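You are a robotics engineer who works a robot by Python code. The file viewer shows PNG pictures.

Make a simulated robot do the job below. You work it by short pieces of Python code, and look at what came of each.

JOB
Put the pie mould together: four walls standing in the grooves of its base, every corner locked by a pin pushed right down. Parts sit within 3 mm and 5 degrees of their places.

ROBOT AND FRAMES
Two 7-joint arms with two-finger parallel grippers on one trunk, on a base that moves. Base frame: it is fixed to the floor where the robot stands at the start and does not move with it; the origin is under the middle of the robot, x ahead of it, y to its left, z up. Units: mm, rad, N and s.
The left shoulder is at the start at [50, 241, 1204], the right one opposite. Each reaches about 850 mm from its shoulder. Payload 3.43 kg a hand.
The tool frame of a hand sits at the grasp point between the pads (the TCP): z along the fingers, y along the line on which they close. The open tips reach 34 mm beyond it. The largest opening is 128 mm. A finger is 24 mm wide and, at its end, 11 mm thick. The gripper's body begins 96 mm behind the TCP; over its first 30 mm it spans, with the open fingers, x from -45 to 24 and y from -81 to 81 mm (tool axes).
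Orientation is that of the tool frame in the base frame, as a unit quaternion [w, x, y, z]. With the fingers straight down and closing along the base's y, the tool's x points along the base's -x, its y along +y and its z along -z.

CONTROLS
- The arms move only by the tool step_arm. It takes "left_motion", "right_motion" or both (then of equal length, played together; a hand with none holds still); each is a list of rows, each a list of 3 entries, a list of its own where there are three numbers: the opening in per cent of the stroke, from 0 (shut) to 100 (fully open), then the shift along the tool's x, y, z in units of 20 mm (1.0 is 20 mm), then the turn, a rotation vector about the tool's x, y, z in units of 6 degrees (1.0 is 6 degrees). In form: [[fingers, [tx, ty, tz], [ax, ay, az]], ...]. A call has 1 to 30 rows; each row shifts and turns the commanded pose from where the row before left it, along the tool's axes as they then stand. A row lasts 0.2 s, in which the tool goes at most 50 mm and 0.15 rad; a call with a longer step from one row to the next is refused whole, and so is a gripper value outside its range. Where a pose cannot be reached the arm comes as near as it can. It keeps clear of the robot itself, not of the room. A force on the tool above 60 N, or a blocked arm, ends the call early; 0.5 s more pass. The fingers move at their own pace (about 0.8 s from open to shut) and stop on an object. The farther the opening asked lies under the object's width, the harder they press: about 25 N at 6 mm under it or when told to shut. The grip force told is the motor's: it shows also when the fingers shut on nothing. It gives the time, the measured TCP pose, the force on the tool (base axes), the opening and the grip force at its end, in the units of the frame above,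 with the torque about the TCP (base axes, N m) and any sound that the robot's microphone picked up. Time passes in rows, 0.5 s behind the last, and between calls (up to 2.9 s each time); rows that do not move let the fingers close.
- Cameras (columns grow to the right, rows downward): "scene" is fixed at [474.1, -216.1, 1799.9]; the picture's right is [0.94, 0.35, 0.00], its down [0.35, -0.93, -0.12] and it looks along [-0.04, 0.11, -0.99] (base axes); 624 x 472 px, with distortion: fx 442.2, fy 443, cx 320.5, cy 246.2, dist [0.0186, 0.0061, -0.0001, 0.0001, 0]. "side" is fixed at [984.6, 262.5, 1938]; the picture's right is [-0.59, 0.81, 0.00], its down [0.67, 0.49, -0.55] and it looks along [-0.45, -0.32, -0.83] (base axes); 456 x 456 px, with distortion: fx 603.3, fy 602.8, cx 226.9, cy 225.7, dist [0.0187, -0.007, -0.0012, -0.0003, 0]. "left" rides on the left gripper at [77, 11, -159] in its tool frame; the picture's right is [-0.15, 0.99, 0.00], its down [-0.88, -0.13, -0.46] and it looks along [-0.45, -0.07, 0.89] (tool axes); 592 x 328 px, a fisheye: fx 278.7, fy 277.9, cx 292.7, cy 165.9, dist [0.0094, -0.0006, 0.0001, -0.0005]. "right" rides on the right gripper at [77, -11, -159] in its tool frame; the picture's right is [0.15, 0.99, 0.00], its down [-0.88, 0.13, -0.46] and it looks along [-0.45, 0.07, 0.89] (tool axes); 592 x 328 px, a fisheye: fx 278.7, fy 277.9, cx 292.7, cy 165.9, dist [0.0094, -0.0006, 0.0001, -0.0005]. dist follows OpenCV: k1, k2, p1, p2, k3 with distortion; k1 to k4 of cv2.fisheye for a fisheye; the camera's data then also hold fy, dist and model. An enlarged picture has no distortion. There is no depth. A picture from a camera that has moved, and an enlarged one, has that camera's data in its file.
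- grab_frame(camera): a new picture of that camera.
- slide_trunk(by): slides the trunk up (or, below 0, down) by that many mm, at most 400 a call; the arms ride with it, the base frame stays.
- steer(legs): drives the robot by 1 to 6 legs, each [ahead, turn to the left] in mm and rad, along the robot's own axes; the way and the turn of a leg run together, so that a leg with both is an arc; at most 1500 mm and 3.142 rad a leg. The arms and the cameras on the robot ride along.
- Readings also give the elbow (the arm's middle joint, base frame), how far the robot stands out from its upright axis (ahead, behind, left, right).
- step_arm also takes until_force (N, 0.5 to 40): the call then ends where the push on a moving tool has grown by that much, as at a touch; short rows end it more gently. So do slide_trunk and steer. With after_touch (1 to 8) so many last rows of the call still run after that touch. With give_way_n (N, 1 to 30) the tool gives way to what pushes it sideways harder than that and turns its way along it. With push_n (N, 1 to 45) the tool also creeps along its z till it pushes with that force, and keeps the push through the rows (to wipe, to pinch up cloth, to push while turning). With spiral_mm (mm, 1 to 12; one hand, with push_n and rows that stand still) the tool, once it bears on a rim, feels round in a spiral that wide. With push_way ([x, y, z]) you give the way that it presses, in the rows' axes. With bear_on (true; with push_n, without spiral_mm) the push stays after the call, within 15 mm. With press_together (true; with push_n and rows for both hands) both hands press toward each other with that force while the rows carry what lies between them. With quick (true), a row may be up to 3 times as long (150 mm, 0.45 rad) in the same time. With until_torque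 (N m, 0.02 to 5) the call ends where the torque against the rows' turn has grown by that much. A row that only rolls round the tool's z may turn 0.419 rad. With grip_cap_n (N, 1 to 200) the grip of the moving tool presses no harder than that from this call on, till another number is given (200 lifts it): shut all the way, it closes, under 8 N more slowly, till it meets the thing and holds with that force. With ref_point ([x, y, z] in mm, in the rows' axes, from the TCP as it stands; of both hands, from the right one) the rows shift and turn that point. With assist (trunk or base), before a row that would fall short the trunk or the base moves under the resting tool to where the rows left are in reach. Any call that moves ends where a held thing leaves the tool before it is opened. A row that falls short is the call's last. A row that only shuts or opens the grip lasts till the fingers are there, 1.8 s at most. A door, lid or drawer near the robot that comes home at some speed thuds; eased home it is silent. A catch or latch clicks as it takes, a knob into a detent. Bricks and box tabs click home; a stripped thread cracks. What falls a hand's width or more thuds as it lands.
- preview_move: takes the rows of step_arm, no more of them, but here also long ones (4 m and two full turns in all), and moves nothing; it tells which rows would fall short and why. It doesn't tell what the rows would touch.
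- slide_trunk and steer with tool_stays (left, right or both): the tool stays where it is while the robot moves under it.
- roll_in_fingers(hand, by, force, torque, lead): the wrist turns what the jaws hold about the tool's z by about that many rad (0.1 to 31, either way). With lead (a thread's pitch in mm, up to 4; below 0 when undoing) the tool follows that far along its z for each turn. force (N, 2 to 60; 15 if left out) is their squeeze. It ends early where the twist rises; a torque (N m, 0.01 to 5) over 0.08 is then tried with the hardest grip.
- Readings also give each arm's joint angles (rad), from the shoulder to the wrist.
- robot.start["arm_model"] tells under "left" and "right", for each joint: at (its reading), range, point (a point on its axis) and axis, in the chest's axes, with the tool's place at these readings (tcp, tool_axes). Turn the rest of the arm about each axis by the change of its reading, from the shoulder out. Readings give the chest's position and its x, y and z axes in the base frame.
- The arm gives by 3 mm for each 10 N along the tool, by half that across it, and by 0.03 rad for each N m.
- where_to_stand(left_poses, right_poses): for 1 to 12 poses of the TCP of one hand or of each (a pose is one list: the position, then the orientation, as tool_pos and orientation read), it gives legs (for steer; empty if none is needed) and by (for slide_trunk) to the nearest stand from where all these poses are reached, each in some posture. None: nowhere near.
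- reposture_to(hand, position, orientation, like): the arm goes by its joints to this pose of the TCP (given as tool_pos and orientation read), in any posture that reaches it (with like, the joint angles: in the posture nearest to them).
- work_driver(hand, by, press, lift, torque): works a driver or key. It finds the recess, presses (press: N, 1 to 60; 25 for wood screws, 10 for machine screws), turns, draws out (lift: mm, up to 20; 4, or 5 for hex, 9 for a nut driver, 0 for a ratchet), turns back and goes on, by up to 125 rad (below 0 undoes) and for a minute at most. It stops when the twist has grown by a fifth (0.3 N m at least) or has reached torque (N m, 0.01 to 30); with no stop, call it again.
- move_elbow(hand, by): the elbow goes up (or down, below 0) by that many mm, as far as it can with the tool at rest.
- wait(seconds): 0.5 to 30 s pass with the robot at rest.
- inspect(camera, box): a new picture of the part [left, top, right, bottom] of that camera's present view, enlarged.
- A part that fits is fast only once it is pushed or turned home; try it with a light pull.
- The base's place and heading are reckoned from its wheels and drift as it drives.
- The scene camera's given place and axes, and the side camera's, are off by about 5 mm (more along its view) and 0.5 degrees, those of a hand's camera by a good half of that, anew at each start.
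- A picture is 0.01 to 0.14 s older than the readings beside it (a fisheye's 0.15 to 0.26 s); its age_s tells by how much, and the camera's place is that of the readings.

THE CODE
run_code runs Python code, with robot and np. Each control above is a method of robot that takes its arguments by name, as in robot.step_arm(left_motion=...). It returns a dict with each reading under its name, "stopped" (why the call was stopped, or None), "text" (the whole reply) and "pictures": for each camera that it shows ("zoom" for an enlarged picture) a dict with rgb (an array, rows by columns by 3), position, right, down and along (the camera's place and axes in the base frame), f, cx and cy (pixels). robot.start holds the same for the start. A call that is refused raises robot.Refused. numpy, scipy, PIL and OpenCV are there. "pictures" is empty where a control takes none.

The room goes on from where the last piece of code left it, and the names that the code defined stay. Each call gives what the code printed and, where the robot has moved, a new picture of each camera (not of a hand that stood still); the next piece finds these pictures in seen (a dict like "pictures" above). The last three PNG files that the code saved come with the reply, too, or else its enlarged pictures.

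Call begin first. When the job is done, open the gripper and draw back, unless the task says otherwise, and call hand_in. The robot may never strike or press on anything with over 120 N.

Request:
begin()

```text
The code runs in /workdir/runs/start0.
time_s: 0.0
left_tool_pos: [429.3, 103.4, 1044.6]
left_orientation: [0.0, 0.0, 1.0, 0.0]
left_contact_force: [0.6, 0.2, 0.4]
left_torque: [0.02, -0.03, -0.02]
left_grip_width: 127.8
left_gripper_force: 0.1
left_joint angles: [1.883, 0.531, -1.707, 1.801, -1.304, 1.534, -1.894]
left_elbow: [313.6, 379.7, 1285.6]
right_tool_pos: [311.1, -205.7, 1064.6]
right_orientation: [0.0, 0.001, 1.0, 0.0]
right_contact_force: [0.0, 0.6, 0.1]
right_torque: [-0.02, 0.01, 0.03]
right_grip_width: 128.1
right_gripper_force: 0.0
right_joint angles: [1.965, 1.0, -1.613, 2.32, -1.216, 1.639, -1.815]
right_elbow: [220.9, -490.4, 1274.4]
trunk travel left (down, up): [-375.0, 26.0]
robot x, y, heading: [-1.3, 0.4, 0.002]
stands out: [473.0, 280.0, 441.0, 550.0]
chest position: [0.2, 0.6, 1204.0]
chest axes: [[1.0, 0.0, 0.0], [0.0, 1.0, 0.0], [0.0, 0.0, 1.0]]
at 0 s; pictures: scene, right, left, side
```

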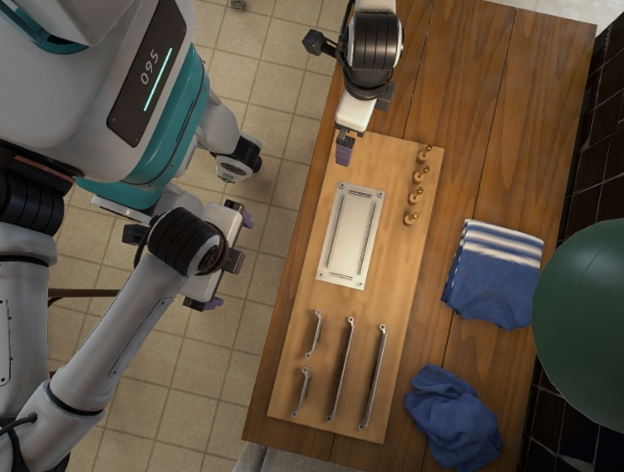

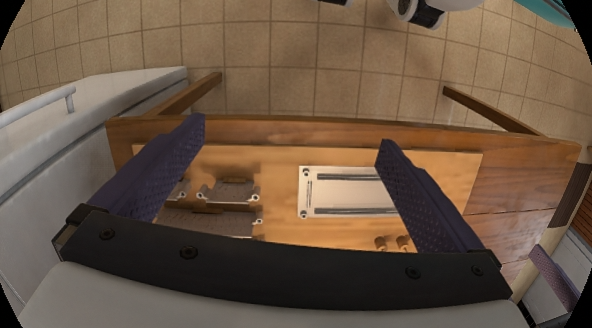

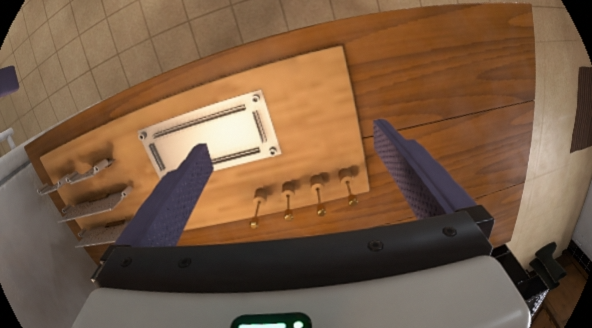

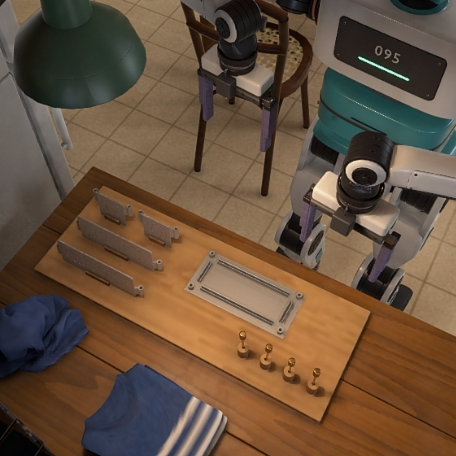

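```python
print(robot.start.keys())
print({k:(v if k!='rgb' else v.shape) for k,v in robot.start['pictures']['side'].items()})
r=robot.inspect(camera='side',box=[40,170,200,330])
r2=robot.inspect(camera='side',box=[175,240,335,400])
r3=robot.inspect(camera='scene',box=[270,290,410,440])
print(r['text'])
print({k:(v if k!='rgb' else v.shape) for k,v in r['pictures']['zoom'].items()})
```

```text
dict_keys(['stopped', 'text', 'time_s', 'left_tool_pos', 'left_orientation', 'left_contact_force', 'left_torque', 'left_grip_width', 'left_gripper_force', 'left_joint angles', 'left_elbow', 'right_tool_pos', 'right_orientation', 'right_contact_force', 'right_torque', 'right_grip_width', 'right_gripper_force', 'right_joint angles', 'right_elbow', 'trunk travel left (down, up)', 'robot x, y, heading', 'stands out', 'chest position', 'chest axes', 'pictures', 'arm_model'])
{'position': array([ 984.6,  262.5, 1938. ]), 'right': array([-0.5886,  0.8084,  0.    ]), 'down': array([ 0.6746,  0.4911, -0.5511]), 'along': array([-0.4455, -0.3244, -0.8344]), 'f': 603.3, 'cx': 226.9, 'cy': 225.7, 'fy': 602.8, 'dist': array([ 0.0187, -0.007 , -0.0012, -0.0003,  0.    ]), 'model': 'radial', 'age_s': 0.043, 'rgb': (456, 456, 3)}
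2.85 times; it has an f, cx and cy of its own
{'position': array([ 984.6,  262.5, 1938. ]), 'right': array([-0.5886,  0.8084,  0.    ]), 'down': array([ 0.6746,  0.4911, -0.5511]), 'along': array([-0.4455, -0.3244, -0.8344]), 'f': 1718.7, 'cx': 531.9, 'cy': 158.6, 'age_s': 0.043, 'rgb': (456, 456, 3)}
at 0 s; pictures: 002_zoom.png, 003_zoom.png, 004_zoom.png
```

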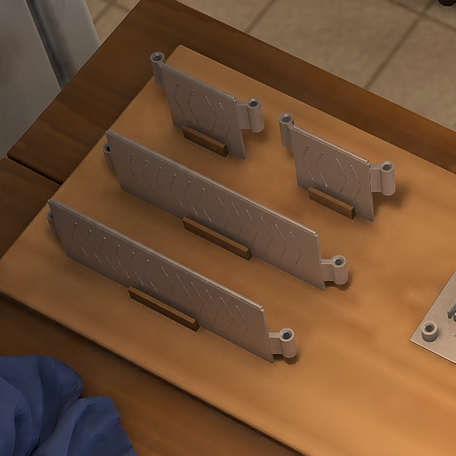

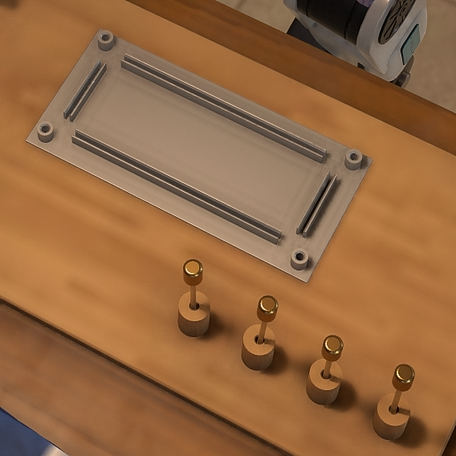

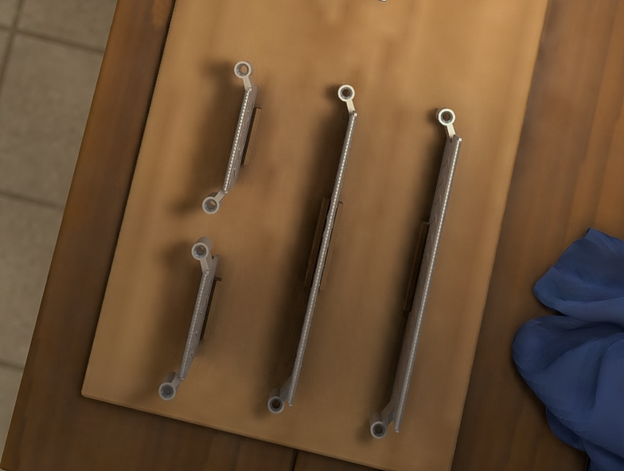

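```python
import cv2
from PIL import Image
from scipy.spatial.transform import Rotation as R
def Rcam(p): return np.array([p['right'],p['down'],p['along']])
def ray(p,u,v):
    fy=p.get('fy',p['f']); 
    K=np.array([[p['f'],0,p['cx']],[0,fy,p['cy']],[0,0,1.]])
    pt=np.array([[[u,v]]],float)
    m=p.get('model')
    if m=='radial': x,y=cv2.undistortPoints(pt,K,np.array(p['dist']))[0,0]
    elif m is not None and 'fish' in m: x,y=cv2.fisheye.undistortPoints(pt,K,np.array(p['dist']))[0,0]
    else: x,y=(u-p['cx'])/p['f'],(v-p['cy'])/fy
    d=Rcam(p).T@np.array([x,y,1.]); return np.array(p['position'],float),d/np.linalg.norm(d)
def proj(p,X):
    X=np.atleast_2d(np.array(X,float)); c=(X-np.array(p['position']))@Rcam(p).T
    fy=p.get('fy',p['f']);K=np.array([[p['f'],0,p['cx']],[0,fy,p['cy']],[0,0,1.]])
    m=p.get('model')
    if m=='radial': return cv2.projectPoints(c,np.zeros(3),np.zeros(3),K,np.array(p['dist']))[0][:,0]
    if m is not None and 'fish' in m: return cv2.fisheye.projectPoints(c[:,None,:],np.zeros(3),np.zeros(3),K,np.array(p['dist']))[0][:,0]
    return np.stack([c[:,0]/c[:,2]*p['f']+p['cx'],c[:,1]/c[:,2]*fy+p['cy']],1)
def onz(p,u,v,z):
    o,d=ray(p,u,v); return o+d*(z-o[2])/d[2]
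def tri(obs):
    A=np.zeros((3,3));b=np.zeros(3);rs=[]
    for p,u,v in obs:
        o,d=ray(p,u,v);M=np.eye(3)-np.outer(d,d);A+=M;b+=M@o;rs.append((o,M))
    X=np.linalg.solve(A,b); return X,[round(float(np.linalg.norm(M@(X-o))),2) for o,M in rs]
np.set_printoptions(precision=2,suppress=True,linewidth=160)
Z={}
def zoom(cam,box,name=None):
    z=robot.inspect(camera=cam,box=box)['pictures']['zoom']
    if name: Z[name]=z
    return z
Z['side_w']=r['pictures']['zoom'];Z['side_b']=r2['pictures']['zoom'];Z['scene_w']=r3['pictures']['zoom']
zoom('scene',[300,135,455,295],'scene_b')
zoom('side',[80,178,190,258],'side_s')
zoom('side',[225,320,335,400],'side_p')
print(robot.start['pictures']['left']['model'])
for k in Z: print(k,Z[k]['rgb'].shape,Z[k]['f'])
```

```text
fisheye
side_w (456, 456, 3) 1718.7
side_b (456, 456, 3) 1718.7
scene_w (471, 624, 3) 1397.9
scene_b (471, 624, 3) 1306.3
side_s (456, 456, 3) 2503.7
side_p (456, 456, 3) 2501.9
at 0 s; pictures: 005_zoom.png, 006_zoom.png, 007_zoom.png
```

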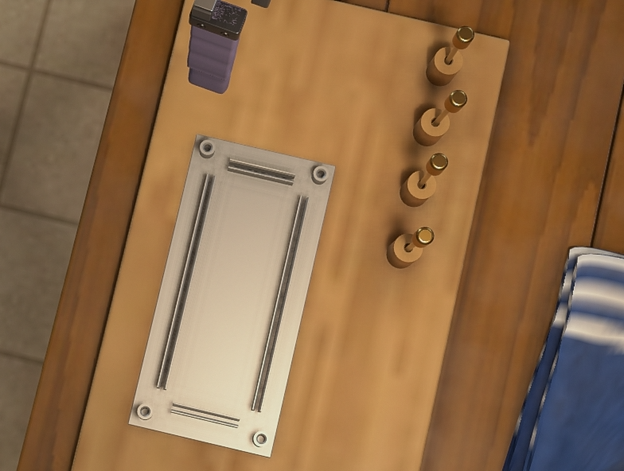

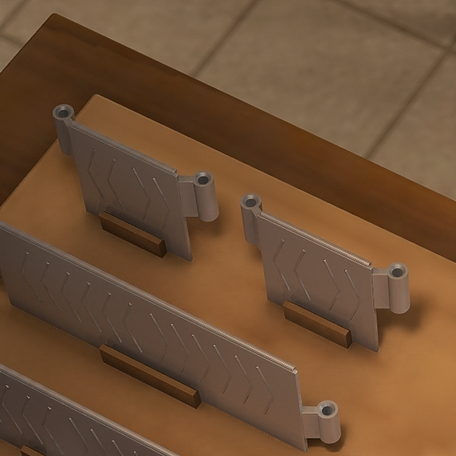

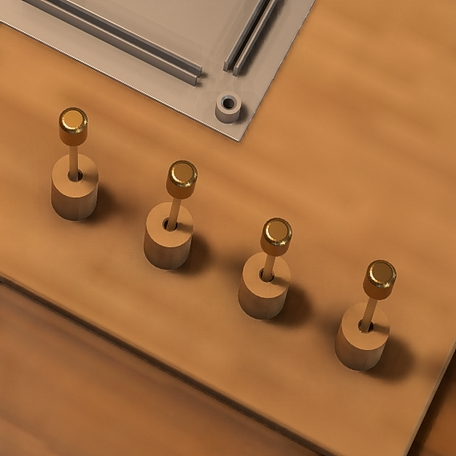

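```python
sb,cb,sw,cw=Z['side_b'],Z['scene_b'],Z['side_w'],Z['scene_w']
pts={
'sock_nearL':[(cb,206,147),(sb,353,157)],
'sock_farL':[(cb,319,174),(sb,299,256)],
'sock_nearR':[(cb,143,411),(sb,105,37)],
'sock_farR':[(cb,260,438),(sb,44,129)],
'corner_nL':[(cb,196,135),(sb,372,158)],
'corner_fL':[(cb,334,166),(sb,306,282)],
'corner_fR':[(cb,270,457),(sb,26,140)],
'pin1':[(cb,425,235),(sb,192,267)],
'pin2':[(cb,439,160),(sb,267,303)],
'pin3':[(cb,458,98),(sb,332,342)],
'pin4':[(cb,465,34),(sb,404,372)],
'hold1':[(cb,408,247),(sb,194,306)],
'hold4':[(cb,448,61),(sb,393,409)],
's1_L':[(cw,243,69),(sw,388,165)],
's1_R':[(cw,210,205),(sw,286,118)],
's2_L':[(cw,200,251),(sw,254,103)],
's2_R':[(cw,167,391),(sw,157,57)],
'l1_L':[(cw,346,92),(sw,339,262)],
'l2_L':[(cw,446,116),(sw,287,335)],
'l1_topL':[(cw,354,112),(sw,319,234)],
'l1_topR':[(cw,291,405),(sw,108,131)],
'l2_topL':[(cw,460,139),(sw,263,309)],
'l2_topR':[(cw,397,431),(sw,50,199)],
's1_topL':[(cw,250,90),(sw,368,163)],
}
P={}
for k,o in pts.items():
    X,e=tri(o);P[k]=X;print(k,X,e)
```

```text
sock_nearL [428.94  44.76 798.68] [0.35, 0.35]
sock_farL [518.85  55.47 799.28] [0.88, 0.88]
sock_nearR [ 454.22 -165.92  797.78] [1.01, 1.01]
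sock_farR [ 545.3  -154.28  799.  ] [0.86, 0.86]
corner_nL [417.17  54.27 788.9 ] [1.13, 1.13]
corner_fL [528.29  68.55 788.75] [0.88, 0.88]
corner_fR [ 557.44 -163.92  789.07] [1.95, 1.95]
pin1 [600.74  17.65 881.87] [1.01, 1.01]
pin2 [592.6   72.15 883.07] [0.5, 0.5]
pin3 [590.41 120.41 883.26] [0.84, 0.84]
pin4 [579.89 167.97 882.06] [0.92, 0.92]
hold1 [600.36  20.58 818.24] [1.13, 1.13]
hold4 [581.74 169.57 818.48] [1.09, 1.09]
s1_L [ 477.9  -242.95  858.29] [2.27, 2.27]
s1_R [ 488.73 -334.2   855.69] [1.94, 1.94]
s2_L [ 492.68 -363.9   855.47] [2.43, 2.43]
s2_R [ 503.97 -454.57  855.72] [2.26, 2.26]
l1_L [ 550.47 -234.28  823.48] [1.85, 1.85]
l2_L [ 620.36 -225.53  824.33] [1.98, 1.98]
l1_topL [ 556.54 -243.7   863.1 ] [2.13, 2.13]
l1_topR [ 581.24 -432.22  863.55] [3.05, 3.05]
l2_topL [ 627.77 -235.73  863.92] [2.29, 2.29]
l2_topR [ 650.76 -423.65  864.34] [2.75, 2.75]
s1_topL [ 487.12 -254.2   862.35] [2.14, 2.14]
at 0 s; pictures: none, as the robot has not moved
```

```python
import pprint
pprint.pprint(robot.start['arm_model'],width=170)
S=dict(robot.start)
def q2R(q): return R.from_quat([q[1],q[2],q[3],q[0]])
def R2q(r):
    x,y,z,w=r.as_quat(); return [float(w),float(x),float(y),float(z)]
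R0=q2R([0,0,1,0])
def down(yaw): return R.from_euler('z',yaw,degrees=True)*R0
def pose(h): return np.array(S[h+'_tool_pos'],float),q2R(S[h+'_orientation'])
def yawof(r):
    m=(r*R0.inv()).as_matrix(); return np.degrees(np.arctan2(m[1,0],m[0,0]))
G={'left':100,'right':100}
def rows_to(p0,r0,p1,r1,g,step=30,ang=0.12,n=None):
    rv=(r0.inv()*r1).as_rotvec(); d=np.array(p1,float)-p0
    if n is None: n=max(1,int(np.ceil(np.linalg.norm(d)/step)),int(np.ceil(np.linalg.norm(rv)/ang)))
    rows=[];r=r0
    for i in range(n):
        rows.append([float(g),(r.inv().apply(d/n)/20).tolist(),(rv/n/np.radians(6)).tolist()])
        r=r*R.from_rotvec(rv/n)
    return rows
def upd(res):
    for k,v in res.items():
        if k not in('pictures','text'): S[k]=v
    S['text']=res.get('text'); S['pics']=res.get('pictures')
    return res
def st(h):
    p,r=pose(h); tilt=r.apply([0,0,1])
    print(h,'pos',p,'yaw %.2f'%yawof(r),'tilt',np.degrees(tilt[:2]),'F',S[h+'_contact_force'],'T',S[h+'_torque'],'w',S[h+'_grip_width'],'gf',S[h+'_gripper_force'],'stop:',S['stopped'])
def do(h,rows,**kw):
    return upd(robot.step_arm(**{h+'_motion':rows},**kw))
def prev(h,p1,r1):
    p0,r0=pose(h); print(robot.preview_move(**{h+'_motion':rows_to(p0,r0,p1,r1,G[h],step=100,ang=0.3)})['text'])
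for yaw in (97,-83):
    prev('right',[560,-330,960],down(yaw))
    prev('right',[450,-60,960],down(yaw))
    prev('left',[480,-60,960],down(yaw))
```

```text
{'left': {'at': [1.88356, 0.53041, -1.70641, 1.80101, -1.30341, 1.53432, -1.89351],
          'axis': [[0.0, -1.0, 0.0],
                   [-0.3077, 0.0, 0.9515],
                   [-0.8208, -0.5058, -0.2654],
                   [0.2398, 0.1166, -0.9638],
                   [-0.3175, 0.9476, 0.0357],
                   [0.9482, 0.3177, 0.0002],
                   [-0.0004, 0.0007, 1.0]],
          'point': [[50.0, 176.7, 0.0], [50.0, 241.1, 0.0], [126.3, 288.2, 24.7], [314.8, 380.9, 82.8], [363.6, 295.8, 84.6], [428.4, 102.5, 77.4], [428.4, 102.5, 22.4]],
          'range': [[-1.15192, 2.96706], [-0.40143, 2.56563], [-2.56563, 2.56563], [0.03491, 2.51327], [-2.86234, 2.86234], [-2.00713, 2.00713], [-3.00197, 3.00197]],
          'slides': [False, False, False, False, False, False, False],
          'tcp': [428.5, 102.4, -158.6],
          'tool_axes': [[-1.0, -0.0005, -0.0004], [-0.0005, 1.0, -0.0007], [0.0004, -0.0007, -1.0]]},
 'right': {'at': [1.96576, 1.00007, -1.61199, 2.31937, -1.21615, 1.63834, -1.81444],
           'axis': [[0.0, -1.0, 0.0],
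                    [0.3847, 0.0, -0.923],
                    [0.4986, -0.8415, 0.2078],
                    [-0.3523, 0.0223, 0.9356],
                    [0.2409, 0.9682, 0.0676],
                    [-0.9704, 0.2414, 0.0],
                    [0.0001, 0.0001, -1.0]],
           'point': [[50.0, -176.8, 0.0],
                     [50.0, -241.2, 0.0],
                     [96.4, -319.4, 19.3],
                     [220.4, -491.2, 70.1],
                     [261.6, -403.3, 83.6],
                     [310.8, -205.8, 97.4],
                     [310.8, -205.7, 42.4]],
           'range': [[-1.15192, 2.96706], [-0.40143, 2.56563], [-2.56563, 2.56563], [0.03491, 2.51327], [-2.86234, 2.86234], [-2.00713, 2.00713], [-3.00197, 3.00197]],
           'slides': [False, False, False, False, False, False, False],
           'tcp': [310.8, -205.7, -138.6],
           'tool_axes': [[-1.0, 0.0002, -0.0001], [0.0002, 1.0, 0.0001], [0.0001, 0.0001, -1.0]]}}
right hand would fall short: row 3, 4, 5, 6 (row 3: joint 7 at its end (1 is at the shoulder); short by 7.0 mm and 0.052 rad; another posture of the arm reaches the last pose; with assist the robot looks for a place from which the rows are in reach)
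right hand would fall short: row 5, 6 (row 5: joint 7 at its end (1 is at the shoulder); short by 27.0 mm and 0.209 rad; another posture of the arm reaches the last pose; with assist the robot looks for a place from which the rows are in reach)
every row is in reach
every row is in reach
every row is in reach
left hand would fall short: row 5 (row 5: joint 7 at its end (1 is at the shoulder); short by 41.0 mm and 0.297 rad; another posture of the arm reaches the last pose; with assist the robot looks for a place from which the rows are in reach)
at 0 s; pictures: scene, side
```

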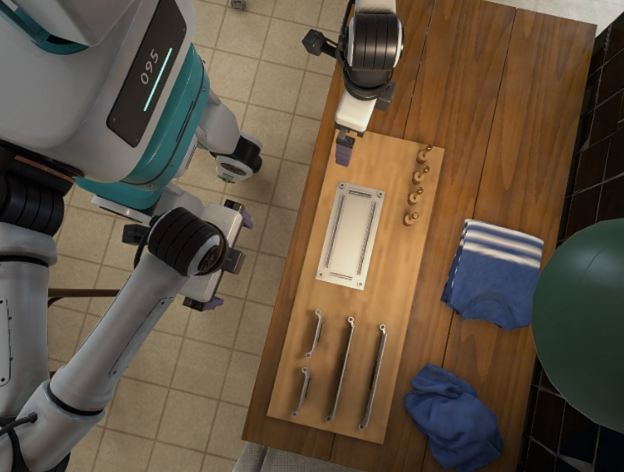

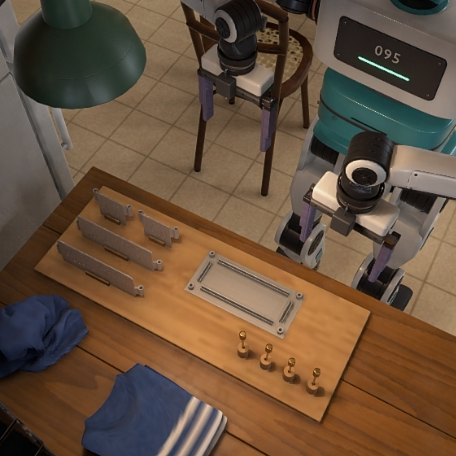

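```python
sp=robot.start['pictures']
print('lamp',tri([(sp['scene'],638,325),(sp['side'],80,52)]))
def move(h,p1,r1=None,g=None,step=30,ang=0.12,hold=0,quiet=False,**kw):
    p0,r0=pose(h)
    if r1 is None: r1=r0
    if g is not None: G[h]=g
    rows=rows_to(p0,r0,p1,r1,G[h],step,ang)+[[float(G[h]),[0,0,0],[0,0,0]]]*hold
    for i in range(0,len(rows),30):
        res=do(h,rows[i:i+30],**kw)
        if res['stopped']: break
    if not quiet: st(h)
    return res
move('left',[380,330,1064],down(0))
res=move('right',[470,-60,1000],down(7))
print(res['text'])
print(res['pictures'].keys())
```

```text
lamp (array([ 669.92, -159.53, 1508.31]), [1.67, 1.67])
left pos [ 379.6  328.1 1065.6] yaw 0.11 tilt [ 0.11 -0.11] F [0.1, 0.7, 0.4] T [-0.02, 0.02, -0.03] w 127.8 gf 0.0 stop: None
right pos [ 472.   -59.  1002.6] yaw 7.11 tilt [-0.22 -0.13] F [0.1, 0.5, 0.0] T [0.0, 0.01, 0.0] w 128.1 gf 0.0 stop: None
time_s: 4.2
left_tool_pos: [379.7, 327.6, 1065.5]
left_orientation: [0.0, 0.0, 1.0, 0.0]
left_contact_force: [0.2, 0.2, -0.4]
left_torque: [0.01, -0.04, -0.03]
left_grip_width: 127.8
left_gripper_force: 0.0
left_joint angles: [1.953, 1.243, -1.677, 2.039, -1.344, 1.742, -2.332]
left_elbow: [159.4, 528.6, 1248.1]
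right_tool_pos: [472.0, -59.0, 1002.6]
right_orientation: [-0.002, -0.062, 0.998, -0.001]
right_contact_force: [0.1, 0.5, 0.0]
right_torque: [0.0, 0.01, 0.0]
right_grip_width: 128.1
right_gripper_force: 0.0
right_joint angles: [1.74, 0.354, -1.688, 1.564, -1.408, 1.518, -2.07]
right_elbow: [348.2, -329.5, 1252.1]
right joints allow a turn about the tool's z of: [5.411, -0.873]
trunk travel left (down, up): [-375.0, 26.0]
robot x, y, heading: [-1.3, 0.4, 0.002]
stands out: [518.0, 280.0, 592.0, 391.0]
chest position: [0.1, 0.6, 1203.7]
chest axes: [[1.0, 0.0, 0.0001], [0.0, 1.0, 0.0], [-0.0001, 0.0, 1.0]]
dict_keys([])
at 4 s; pictures: scene, right, left, side
```

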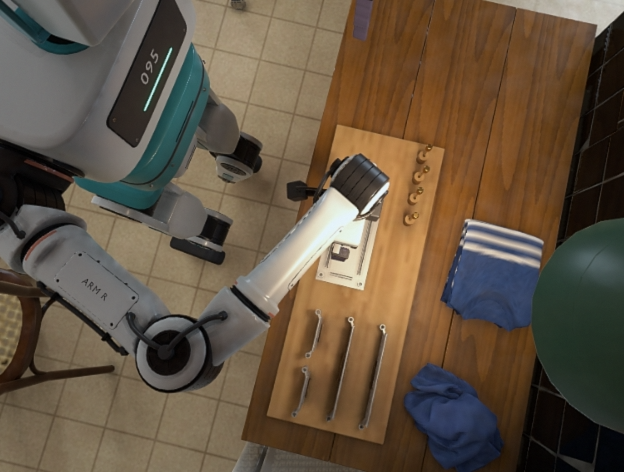

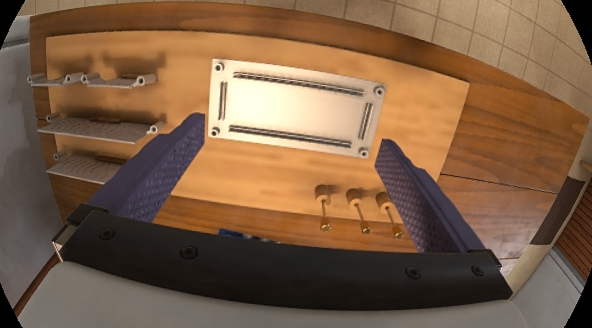

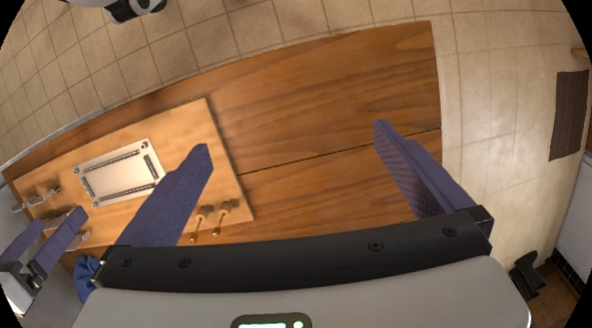

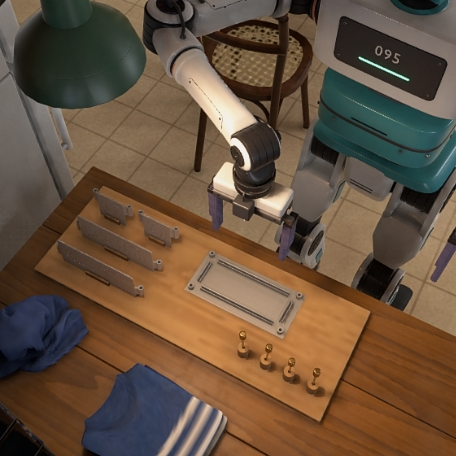

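```python
move('right',[480,-55,930],down(7),hold=2)
def snap(h='right'):
    return robot.grab_frame(camera=h)['pictures'][h]
def zoomat(cam,X,half=40,p=None,name=None):
    if p is None: p=snap(cam)
    u,v=proj(p,X)[0]; H,W=p['rgb'].shape[:2]
    hw=half*W/H
    u=np.clip(u,hw,W-hw);v=np.clip(v,half,H-half)
    return zoom(cam,[int(round(u-hw)),int(round(v-half)),int(round(u+hw)),int(round(v+half))],name)
p=snap()
print({k:v for k,v in p.items() if k!='rgb'})
z=zoomat('right',P['sock_nearL'],28,p); print({k:v for k,v in z.items() if k!='rgb'},z['rgb'].shape)
z=zoomat('right',P['sock_farR'],28,p); print({k:v for k,v in z.items() if k!='rgb'})
z=zoomat('right',[487,-55,790],70,p); print({k:v for k,v in z.items() if k!='rgb'})
```

```text
right pos [478.3 -54.5 928.5] yaw 7.11 tilt [0.34 0.14] F [-0.2, 0.1, 0.3] T [0.0, -0.02, 0.02] w 128.1 gf 0.1 stop: None
{'position': array([ 402.9,  -74.8, 1087.2]), 'right': array([-0.27,  0.96,  0.  ]), 'down': array([0.86, 0.24, 0.46]), 'along': array([ 0.44,  0.12, -0.89]), 'f': 278.7, 'cx': 292.7, 'cy': 165.9, 'fy': 277.9, 'dist': array([ 0.01, -0.  ,  0.  , -0.  ]), 'model': 'fisheye', 'age_s': 0.219}
{'position': array([ 402.9,  -74.8, 1087.2]), 'right': array([-0.27,  0.96,  0.  ]), 'down': array([0.86, 0.24, 0.46]), 'along': array([ 0.44,  0.12, -0.89]), 'f': 1319.2, 'cx': -238.6, 'cy': 699.8, 'age_s': 0.219} (592, 592, 3)
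{'position': array([ 402.9,  -74.8, 1087.2]), 'right': array([-0.27,  0.96,  0.  ]), 'down': array([0.86, 0.24, 0.46]), 'along': array([ 0.44,  0.12, -0.89]), 'f': 1390.8, 'cx': 837.4, 'cy': 441.1, 'age_s': 0.219}
{'position': array([ 402.9,  -74.8, 1087.2]), 'right': array([-0.27,  0.96,  0.  ]), 'down': array([0.86, 0.24, 0.46]), 'along': array([ 0.44,  0.12, -0.89]), 'f': 563.5, 'cx': 304.6, 'cy': 426.4, 'age_s': 0.219}
at 5 s; pictures: scene, right, side, 020_zoom.png, 021_zoom.png, 022_zoom.png
```

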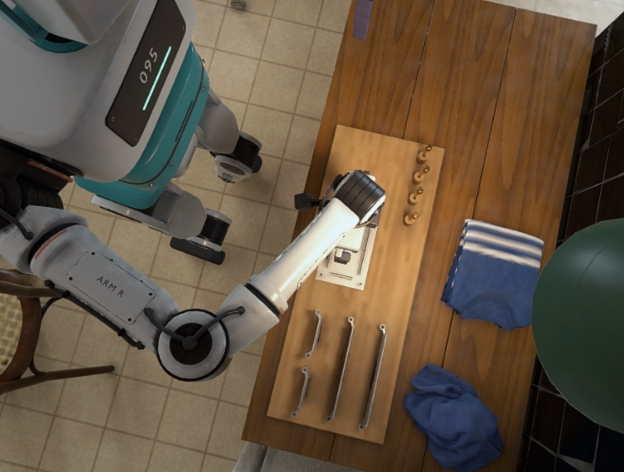

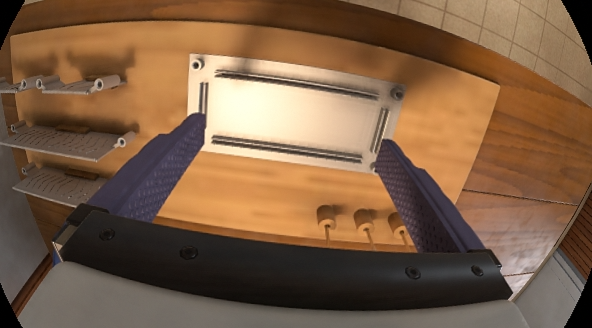

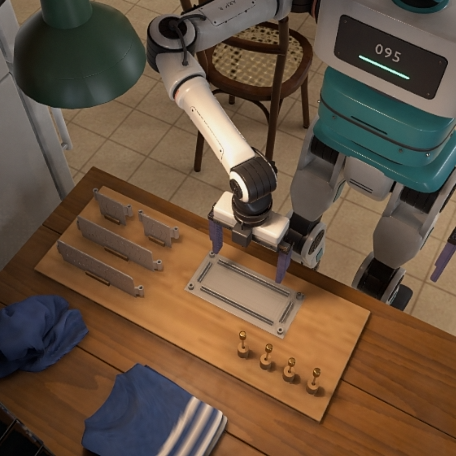

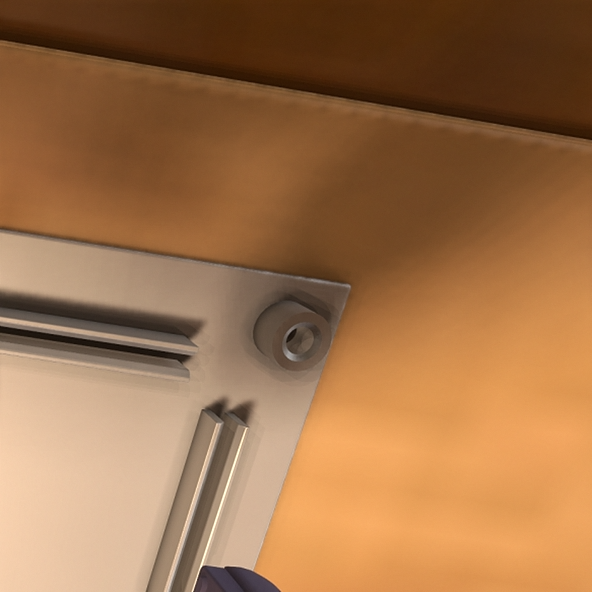

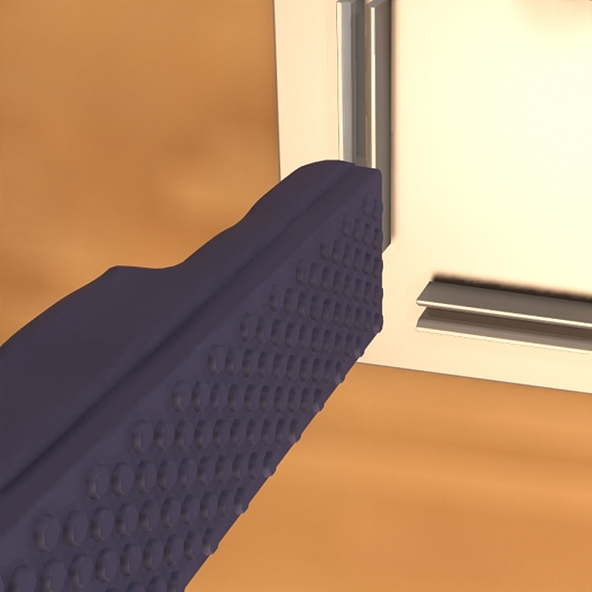

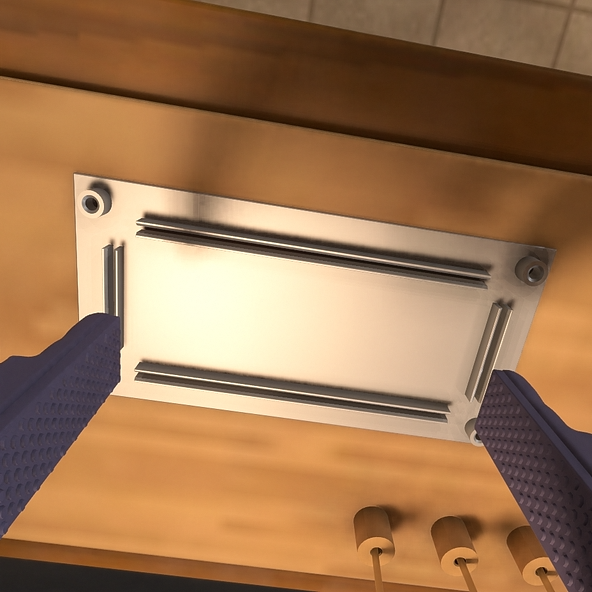

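```python
def go(h,p1,r1=None,g=None,tol=0.6,it=2,**kw):
    if r1 is None: r1=pose(h)[1]
    res=move(h,p1,r1,g,quiet=True,hold=1,**kw)
    for i in range(it):
        if res['stopped']: break
        p,r=pose(h)
        if np.linalg.norm(p-p1)<tol and (r.inv()*r1).magnitude()<0.004: break
        res=move(h,p1,r1,quiet=True,hold=1)
    st(h); return res
def turn(h,p1,yaw0,yaw1,g=None,ang=0.13):
    # explicit-direction yaw move
    n=int(np.ceil(abs(yaw1-yaw0)/90)) or 1
    p0,_=pose(h)
    for i in range(1,n+1):
        res=move(h,p0+(np.array(p1)-p0)*i/n,down(yaw0+(yaw1-yaw0)*i/n),g,ang=ang,quiet=True)
        if res['stopped']: print('STOP',res['stopped']);break
    return res
def rect(p,c,yaw=0,size=(40,40),sc=10):
    # top-down picture of plane z=c[2]; image right = local +x, up = local +y
    W,H=int(size[0]*sc),int(size[1]*sc)
    xs=(np.arange(W)-W/2)/sc; ys=-(np.arange(H)-H/2)/sc
    X,Y=np.meshgrid(xs,ys);a=np.radians(yaw)
    Pn=np.stack([c[0]+X*np.cos(a)-Y*np.sin(a),c[1]+X*np.sin(a)+Y*np.cos(a),np.full_like(X,c[2])],-1).reshape(-1,3)
    uv=proj(p,Pn).reshape(H,W,2).astype(np.float32)
    return cv2.remap(p['rgb'],uv[...,0],uv[...,1],cv2.INTER_CUBIC)
socks=['sock_nearL','sock_farL','sock_farR','sock_nearR']
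V=[]
def collect(h='right'):
    robot.wait(seconds=0.5)
    p=snap(h); v={'pose':pose(h),'full':p}
    for s in socks: v[s]=zoomat(h,P[s],26,p)
    V.append(v)
go('right',[520,-55,920],down(7));collect()
turn('right',[487,-10,930],7,-83);go('right',[487,-10,930],down(-83));collect()
turn('right',[455,-60,920],-83,-173);go('right',[455,-60,920],down(-173));collect()
turn('right',[490,-110,930],-173,-263);go('right',[490,-110,930],down(-263));collect()
print(S['right_joint angles'])
def save(name,im): Image.fromarray(np.ascontiguousarray(im)).save(name)
rowsim=[]
for v in V:
    ims=[]
    for s in socks:
        c=P[s].copy();c[2]=799
        im=rect(v[s],c,7,(36,36),8).copy()
        cv2.drawMarker(im,(144,144),(0,255,0),cv2.MARKER_CROSS,10,1);ims.append(im)
    rowsim.append(np.hstack(ims))
save('m.png',np.vstack(rowsim))
```

```text
right pos [518.7 -53.7 920.4] yaw 6.54 tilt [0.46 0.03] F [-0.9, 0.9, -0.2] T [0.0, 0.0, 0.0] w 128.1 gf 0.0 stop: None
right pos [487.3  -9.9 929.8] yaw -82.71 tilt [0.16 0.01] F [-0.8, -0.2, 0.1] T [0.0, 0.0, 0.0] w 128.1 gf 0.0 stop: None
right pos [454.1 -61.8 919.7] yaw -173.00 tilt [0. 0.] F [0.3, -0.2, 0.6] T [0.06, 0.02, 0.03] w 128.1 gf 0.1 stop: None
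right pos [ 489.  -108.2  932. ] yaw 97.22 tilt [0.14 0.33] F [-0.1, 0.2, -0.3] T [-0.02, 0.02, -0.02] w 128.1 gf 0.1 stop: None
[1.691, 0.452, -1.874, 1.571, -1.461, 1.318, 2.532]
at 23 s; pictures: scene, right, side, m.png
```

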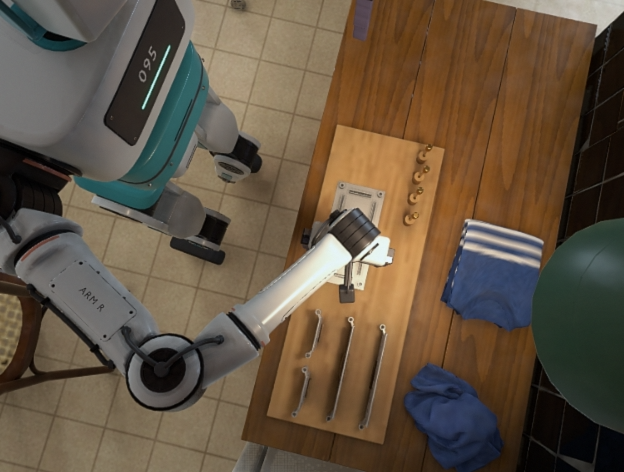

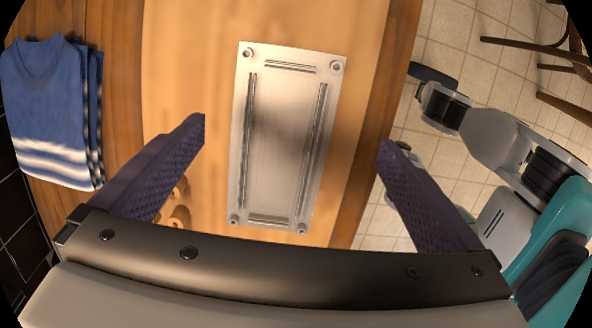

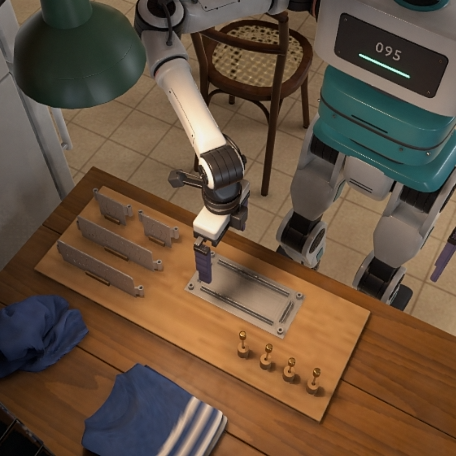

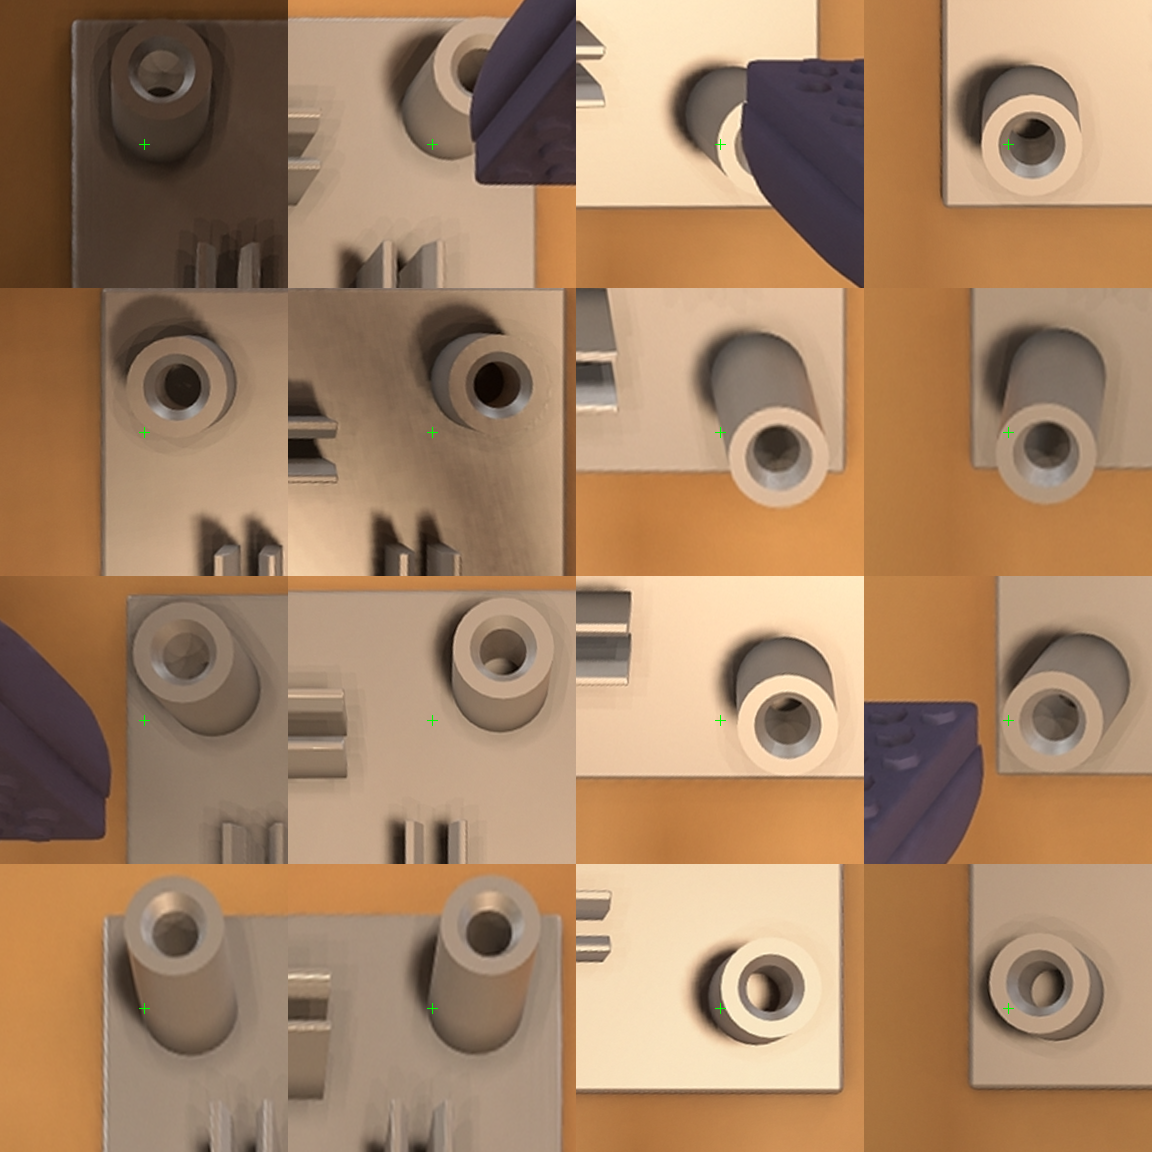

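```python
from scipy.optimize import least_squares
meas={(0,0):(162,69),(0,3):(1031,145),(1,0):(176,386),(1,1):(502,384),(1,2):(779,456),(1,3):(1046,454),
(2,0):(183,652),(2,1):(504,648),(2,2):(787,724),(2,3):(1053,721),(3,0):(174,925),(3,1):(490,924),(3,2):(771,987),(3,3):(1039,984)}
def unrect(c,yaw,size,sc,u,v):
    x=(u-size[0]*sc/2)/sc;y=-(v-size[1]*sc/2)/sc;a=np.radians(yaw)
    return np.array([c[0]+x*np.cos(a)-y*np.sin(a),c[1]+x*np.sin(a)+y*np.cos(a),c[2]])
OBS=[]
for (i,j),(u,v) in meas.items():
    c=P[socks[j]].copy();c[2]=799
    X=unrect(c,7,(36,36),8,u-288*j,v-288*i)
    p=V[i][socks[j]];OBS.append((p,j,proj(p,X)[0]))
def corr(p,x):
    q=dict(p);M=Rcam(p) # rows: cam axes in the base
    U,_,Vt=np.linalg.svd(M);M=U@Vt
    q['position']=np.array(p['position'])+M.T@x[:3]
    M2=(M.T@R.from_rotvec(x[3:6]).as_matrix()).T
    q['right'],q['down'],q['along']=M2
    return q
def fres(x):
    out=[]
    for p,j,uv in OBS:
        q=corr(p,x);o,d=ray(q,*uv);X=x[6+3*j:9+3*j];e=(X-o)-d*((X-o)@d);out+=list(e/0.3)
    out+=list(x[:3]/3)+list(x[3:6]/0.005)
    return np.array(out)
x0=np.r_[np.zeros(6),np.concatenate([P[s] for s in socks])]
sol=least_squares(fres,x0,x_scale=np.r_[1,1,1,.003,.003,.003,np.ones(12)])
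CAL={'right':sol.x[:6]};print(sol.x[:3],np.degrees(sol.x[3:6]));SK=sol.x[6:].reshape(4,3);print(SK)
print((sol.fun[:-6]*0.3).reshape(-1,3))
print([np.linalg.norm(SK[i]-SK[(i+1)%4]) for i in range(4)])
for v in V: print(v['pose'][0], v['full']['position'], v['pose'][1].inv().apply(v['full']['position']-v['pose'][0]))
```

```text
[0.08 1.96 1.15] [-0.24 -0.15  0.35]
[[ 434.91   48.73  812.93]
 [ 524.56   58.95  812.82]
 [ 548.42 -149.41  813.5 ]
 [ 459.2  -159.91  813.48]]
[[ 0.19 -0.3  -0.15]
 [ 0.18 -0.01  0.01]
 [ 0.05  0.14 -0.01]
 [-0.4  -0.02 -0.08]
 [-0.11  0.17 -0.16]
 [-0.03  0.18 -0.15]
 [ 0.07  0.07  0.  ]
 [ 0.35 -0.13 -0.05]
 [-0.02 -0.31  0.13]
 [-0.07 -0.22  0.12]
 [-0.31  0.09  0.16]
 [ 0.05  0.15  0.13]
 [ 0.14  0.14  0.04]
 [-0.09  0.04  0.02]]
[np.float64(90.23078889530748), np.float64(209.73078582685795), np.float64(89.84068867164538), np.float64(210.04685896716123)]
[518.7 -53.7 920.4] [ 443.3  -74.6 1078.7] [  76.02  -12.25 -158.91]
[487.3  -9.9 929.8] [ 465.7   65.1 1088.5] [  77.11  -11.46 -158.75]
[454.1 -61.8 919.7] [ 528.6  -39.1 1078. ] [  76.71  -13.46 -158.3 ]
[ 489.  -108.2  932. ] [ 509.7 -183.8 1088.8] [  76.74  -11.54 -157.19]
at 23 s; pictures: none, as the robot has not moved
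```

```python
def wait(s=0.5): return upd(robot.wait(seconds=s))
def campose(p,h='right'):
    # tool pose from the (uncorrected) picture's camera data
    return np.array(p['position'])
for i in range(2): wait();st('right')
move('right',[490,-100,940],down(-263))
for i in range(4):
    wait();st('right');p=snap();print(pose('right')[1].inv().apply(p['position']-pose('right')[0]))
BC=SK.mean(0); 
ex=((SK[1]-SK[0])+(SK[2]-SK[3]));ey=((SK[0]-SK[3])+(SK[1]-SK[2]))
BY=np.degrees(np.arctan2(-ey[0],ey[1]));print(BC,BY,np.degrees(np.arctan2(ex[1],ex[0])))
def C(p,h='right'): return corr(p,CAL[h])
def grid(im,size,sc,step=10,col=(0,255,0)):
    im=im.copy();H,W=im.shape[:2];ov=im.copy()
    for k in range(-int(size[0]/2//step),int(size[0]/2//step)+1):
        u=int(round(W/2+k*step*sc));cv2.line(ov,(u,0),(u,H),col,1);cv2.putText(im,str(k*step),(u+2,10),0,0.35,(255,255,0),1);cv2.putText(ov,str(k*step),(u+2,10),0,0.35,(255,255,0),1)
    for k in range(-int(size[1]/2//step),int(size[1]/2//step)+1):
        v=int(round(H/2-k*step*sc));cv2.line(ov,(0,v),(W,v),col,1);cv2.putText(im,str(k*step),(2,v-2),0,0.35,(255,255,0),1);cv2.putText(ov,str(k*step),(2,v-2),0,0.35,(255,255,0),1)
    return cv2.addWeighted(im,0.6,ov,0.4,0)
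def B(x,y,z): 
    a=np.radians(BY);return np.array([BC[0]+x*np.cos(a)-y*np.sin(a),BC[1]+x*np.sin(a)+y*np.cos(a),z])
def toB(X):
    a=np.radians(BY);d=np.array(X)-BC;return np.array([d[0]*np.cos(a)+d[1]*np.sin(a),-d[0]*np.sin(a)+d[1]*np.cos(a),X[2]])
ims=[]
for i,j,cc in [(1,0,(-35,95)),(1,1,(35,95)),(2,1,(35,95)),(3,2,(35,-95)),(0,3,(-35,-95)),(3,3,(-35,-95))]:
    ims.append(grid(rect(C(V[i][socks[j]]),B(*cc,808),BY,(50,50),8),(50,50),8,5))
save('m.png',np.vstack([np.hstack(ims[:3]),np.hstack(ims[3:])]))
```

```text
right pos [ 489.  -108.3  931.8] yaw 97.13 tilt [0.14 0.33] F [-0.7, 0.3, -0.6] T [0.0, 0.0, -0.02] w 128.1 gf 0.0 stop: None
right pos [ 489.  -108.3  931.8] yaw 97.13 tilt [0.14 0.33] F [0.7, -0.1, -0.2] T [0.0, 0.0, 0.03] w 128.1 gf 0.1 stop: None
right pos [ 490.9 -101.4  937.9] yaw 97.22 tilt [-0.14 -0.33] F [0.3, -1.2, -0.4] T [-0.01, 0.01, 0.02] w 128.1 gf 0.0 stop: None
right pos [ 490.9 -101.3  937.9] yaw 97.22 tilt [-0.14 -0.33] F [-0.9, 0.9, -0.4] T [0.01, 0.03, 0.02] w 128.1 gf 0.0 stop: None
[  75.79  -12.38 -160.03]
right pos [ 491.  -101.3  938. ] yaw 97.22 tilt [-0.14 -0.33] F [0.5, -0.4, -0.7] T [0.01, 0.02, -0.01] w 128.1 gf 0.0 stop: None
[  75.79  -12.38 -159.93]
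right pos [ 491.  -101.3  938. ] yaw 97.22 tilt [-0.14 -0.33] F [0.4, 0.1, 0.2] T [-0.02, -0.02, -0.02] w 128.1 gf 0.0 stop: None
[  75.89  -12.37 -159.93]
right pos [ 491.  -101.3  938. ] yaw 97.22 tilt [-0.14 -0.33] F [0.2, 1.1, 0.5] T [-0.01, 0.0, -0.02] w 128.1 gf 0.1 stop: None
[  75.79  -12.38 -159.93]
[491.78 -50.41 813.18] 6.585817591061575 6.607871792079979
at 27 s; pictures: scene, right, side, m.png
```

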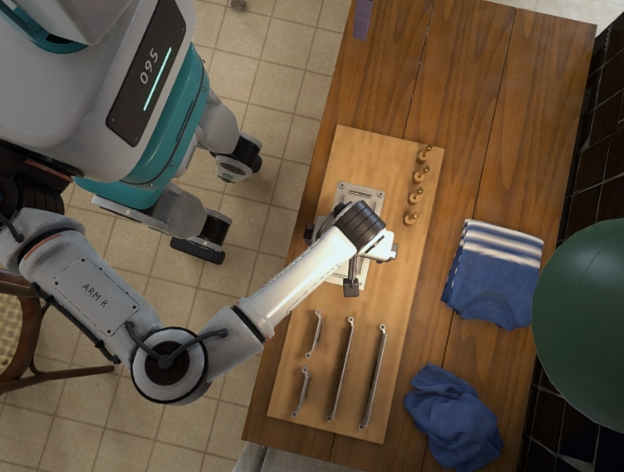

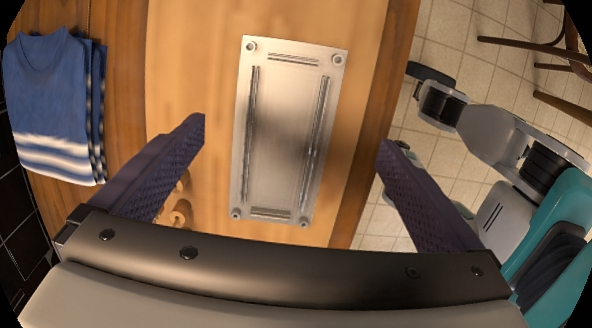

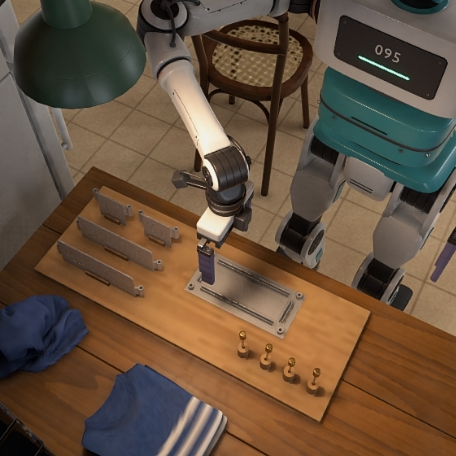

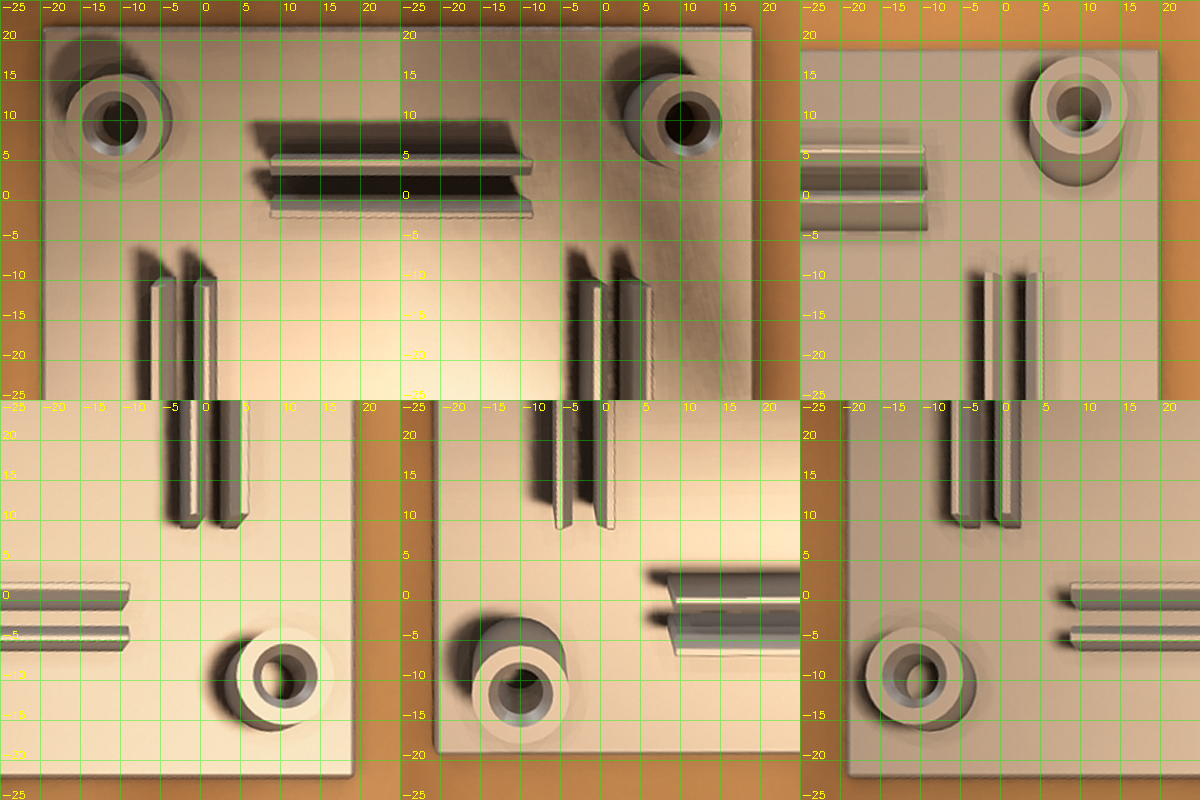

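```python
HE={'right':[],'left':[]}
def orth(M):
    U,_,Vt=np.linalg.svd(M);return U@Vt
def addHE(h,p,ps):
    pt,rt=ps; HE[h].append((rt.inv().apply(np.array(p['position'])-pt), rt.inv()*R.from_matrix(orth(Rcam(p)).T)))
for v in V: addHE('right',v['full'],v['pose'])
def he(h): return np.mean([a for a,b in HE[h]],0),R.concatenate([b for a,b in HE[h]]).mean()
LASTP={}
def look(h='right'):
    p=snap(h)
    ps=pose(h)
    key=tuple(np.round(ps[0],0))
    if LASTP.get(h) is None or np.linalg.norm(LASTP[h]-ps[0])>0.5: addHE(h,p,ps)
    LASTP[h]=ps[0]
    return p
def tpose(p,h='right'):
    t,r=he(h); rt=R.from_matrix(orth(Rcam(p)).T)*r.inv()
    return np.array(p['position'])-rt.apply(t),rt
look()
off=np.array([5.,4,14])
W={k:P[k]+off for k in P if k[0] in 'ls' and not k.startswith('sock')}
W['l1_R']=W['l1_L']+210*np.array([np.sin(np.radians(7)),-np.cos(np.radians(7)),0])
W['l2_R']=W['l2_L']+210*np.array([np.sin(np.radians(7)),-np.cos(np.radians(7)),0])
VW=[]
def collectW(keys):
    wait();p=look();v={'full':p}
    for k in keys: v[k]=zoomat('right',W[k],26,p)
    VW.append(v)
allk=['l1_L','l1_R','l2_L','l2_R','s1_L','s1_R','s2_L','s2_R']
move('right',[490,-100,990],down(-263));look()
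move('right',[565,-370,990],down(-263));look()
move('right',[565,-370,975],down(-263));collectW(allk)
turn('right',[530,-330,975],-263,-173);collectW(allk)
turn('right',[555,-280,975],-173,-83);collectW(allk)
turn('right',[600,-330,975],-83,0);collectW(allk)
st('right');print(S['right_joint angles'])
ims=[]
for v in VW:
    row=[]
    for k in allk:
        im=rect(C(v[k]),W[k],7,(32,32),5).copy();cv2.drawMarker(im,(80,80),(0,255,0),cv2.MARKER_CROSS,6,1);row.append(im)
    ims.append(np.hstack(row))
save('m.png',np.vstack(ims))
print(he('right')[0],len(HE['right']))
```

```text
right pos [490.4 -99.2 989.7] yaw 96.65 tilt [0.07 0.25] F [0.5, -0.6, -0.1] T [0.0, -0.01, -0.02] w 128.1 gf 0.1 stop: None
right pos [ 566.3 -369.7  990.3] yaw 97.29 tilt [0. 0.] F [1.0, 1.2, 0.3] T [0.01, -0.04, 0.01] w 128.1 gf 0.1 stop: None
right pos [ 564.4 -369.9  975.6] yaw 96.81 tilt [ 0.09 -0.08] F [0.2, -0.2, 0.0] T [0.0, -0.01, -0.03] w 128.1 gf 0.0 stop: None
right pos [ 600.2 -328.8  976.3] yaw -0.23 tilt [ 0.11 -0.  ] F [-0.2, -0.5, 1.0] T [0.02, 0.01, -0.01] w 128.1 gf 0.1 stop: None
[1.623, 0.639, -1.662, 0.983, -1.503, 1.543, -2.798]
[  76.4   -11.71 -158.82] 11
at 41 s; pictures: scene, right, side, m.png
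```

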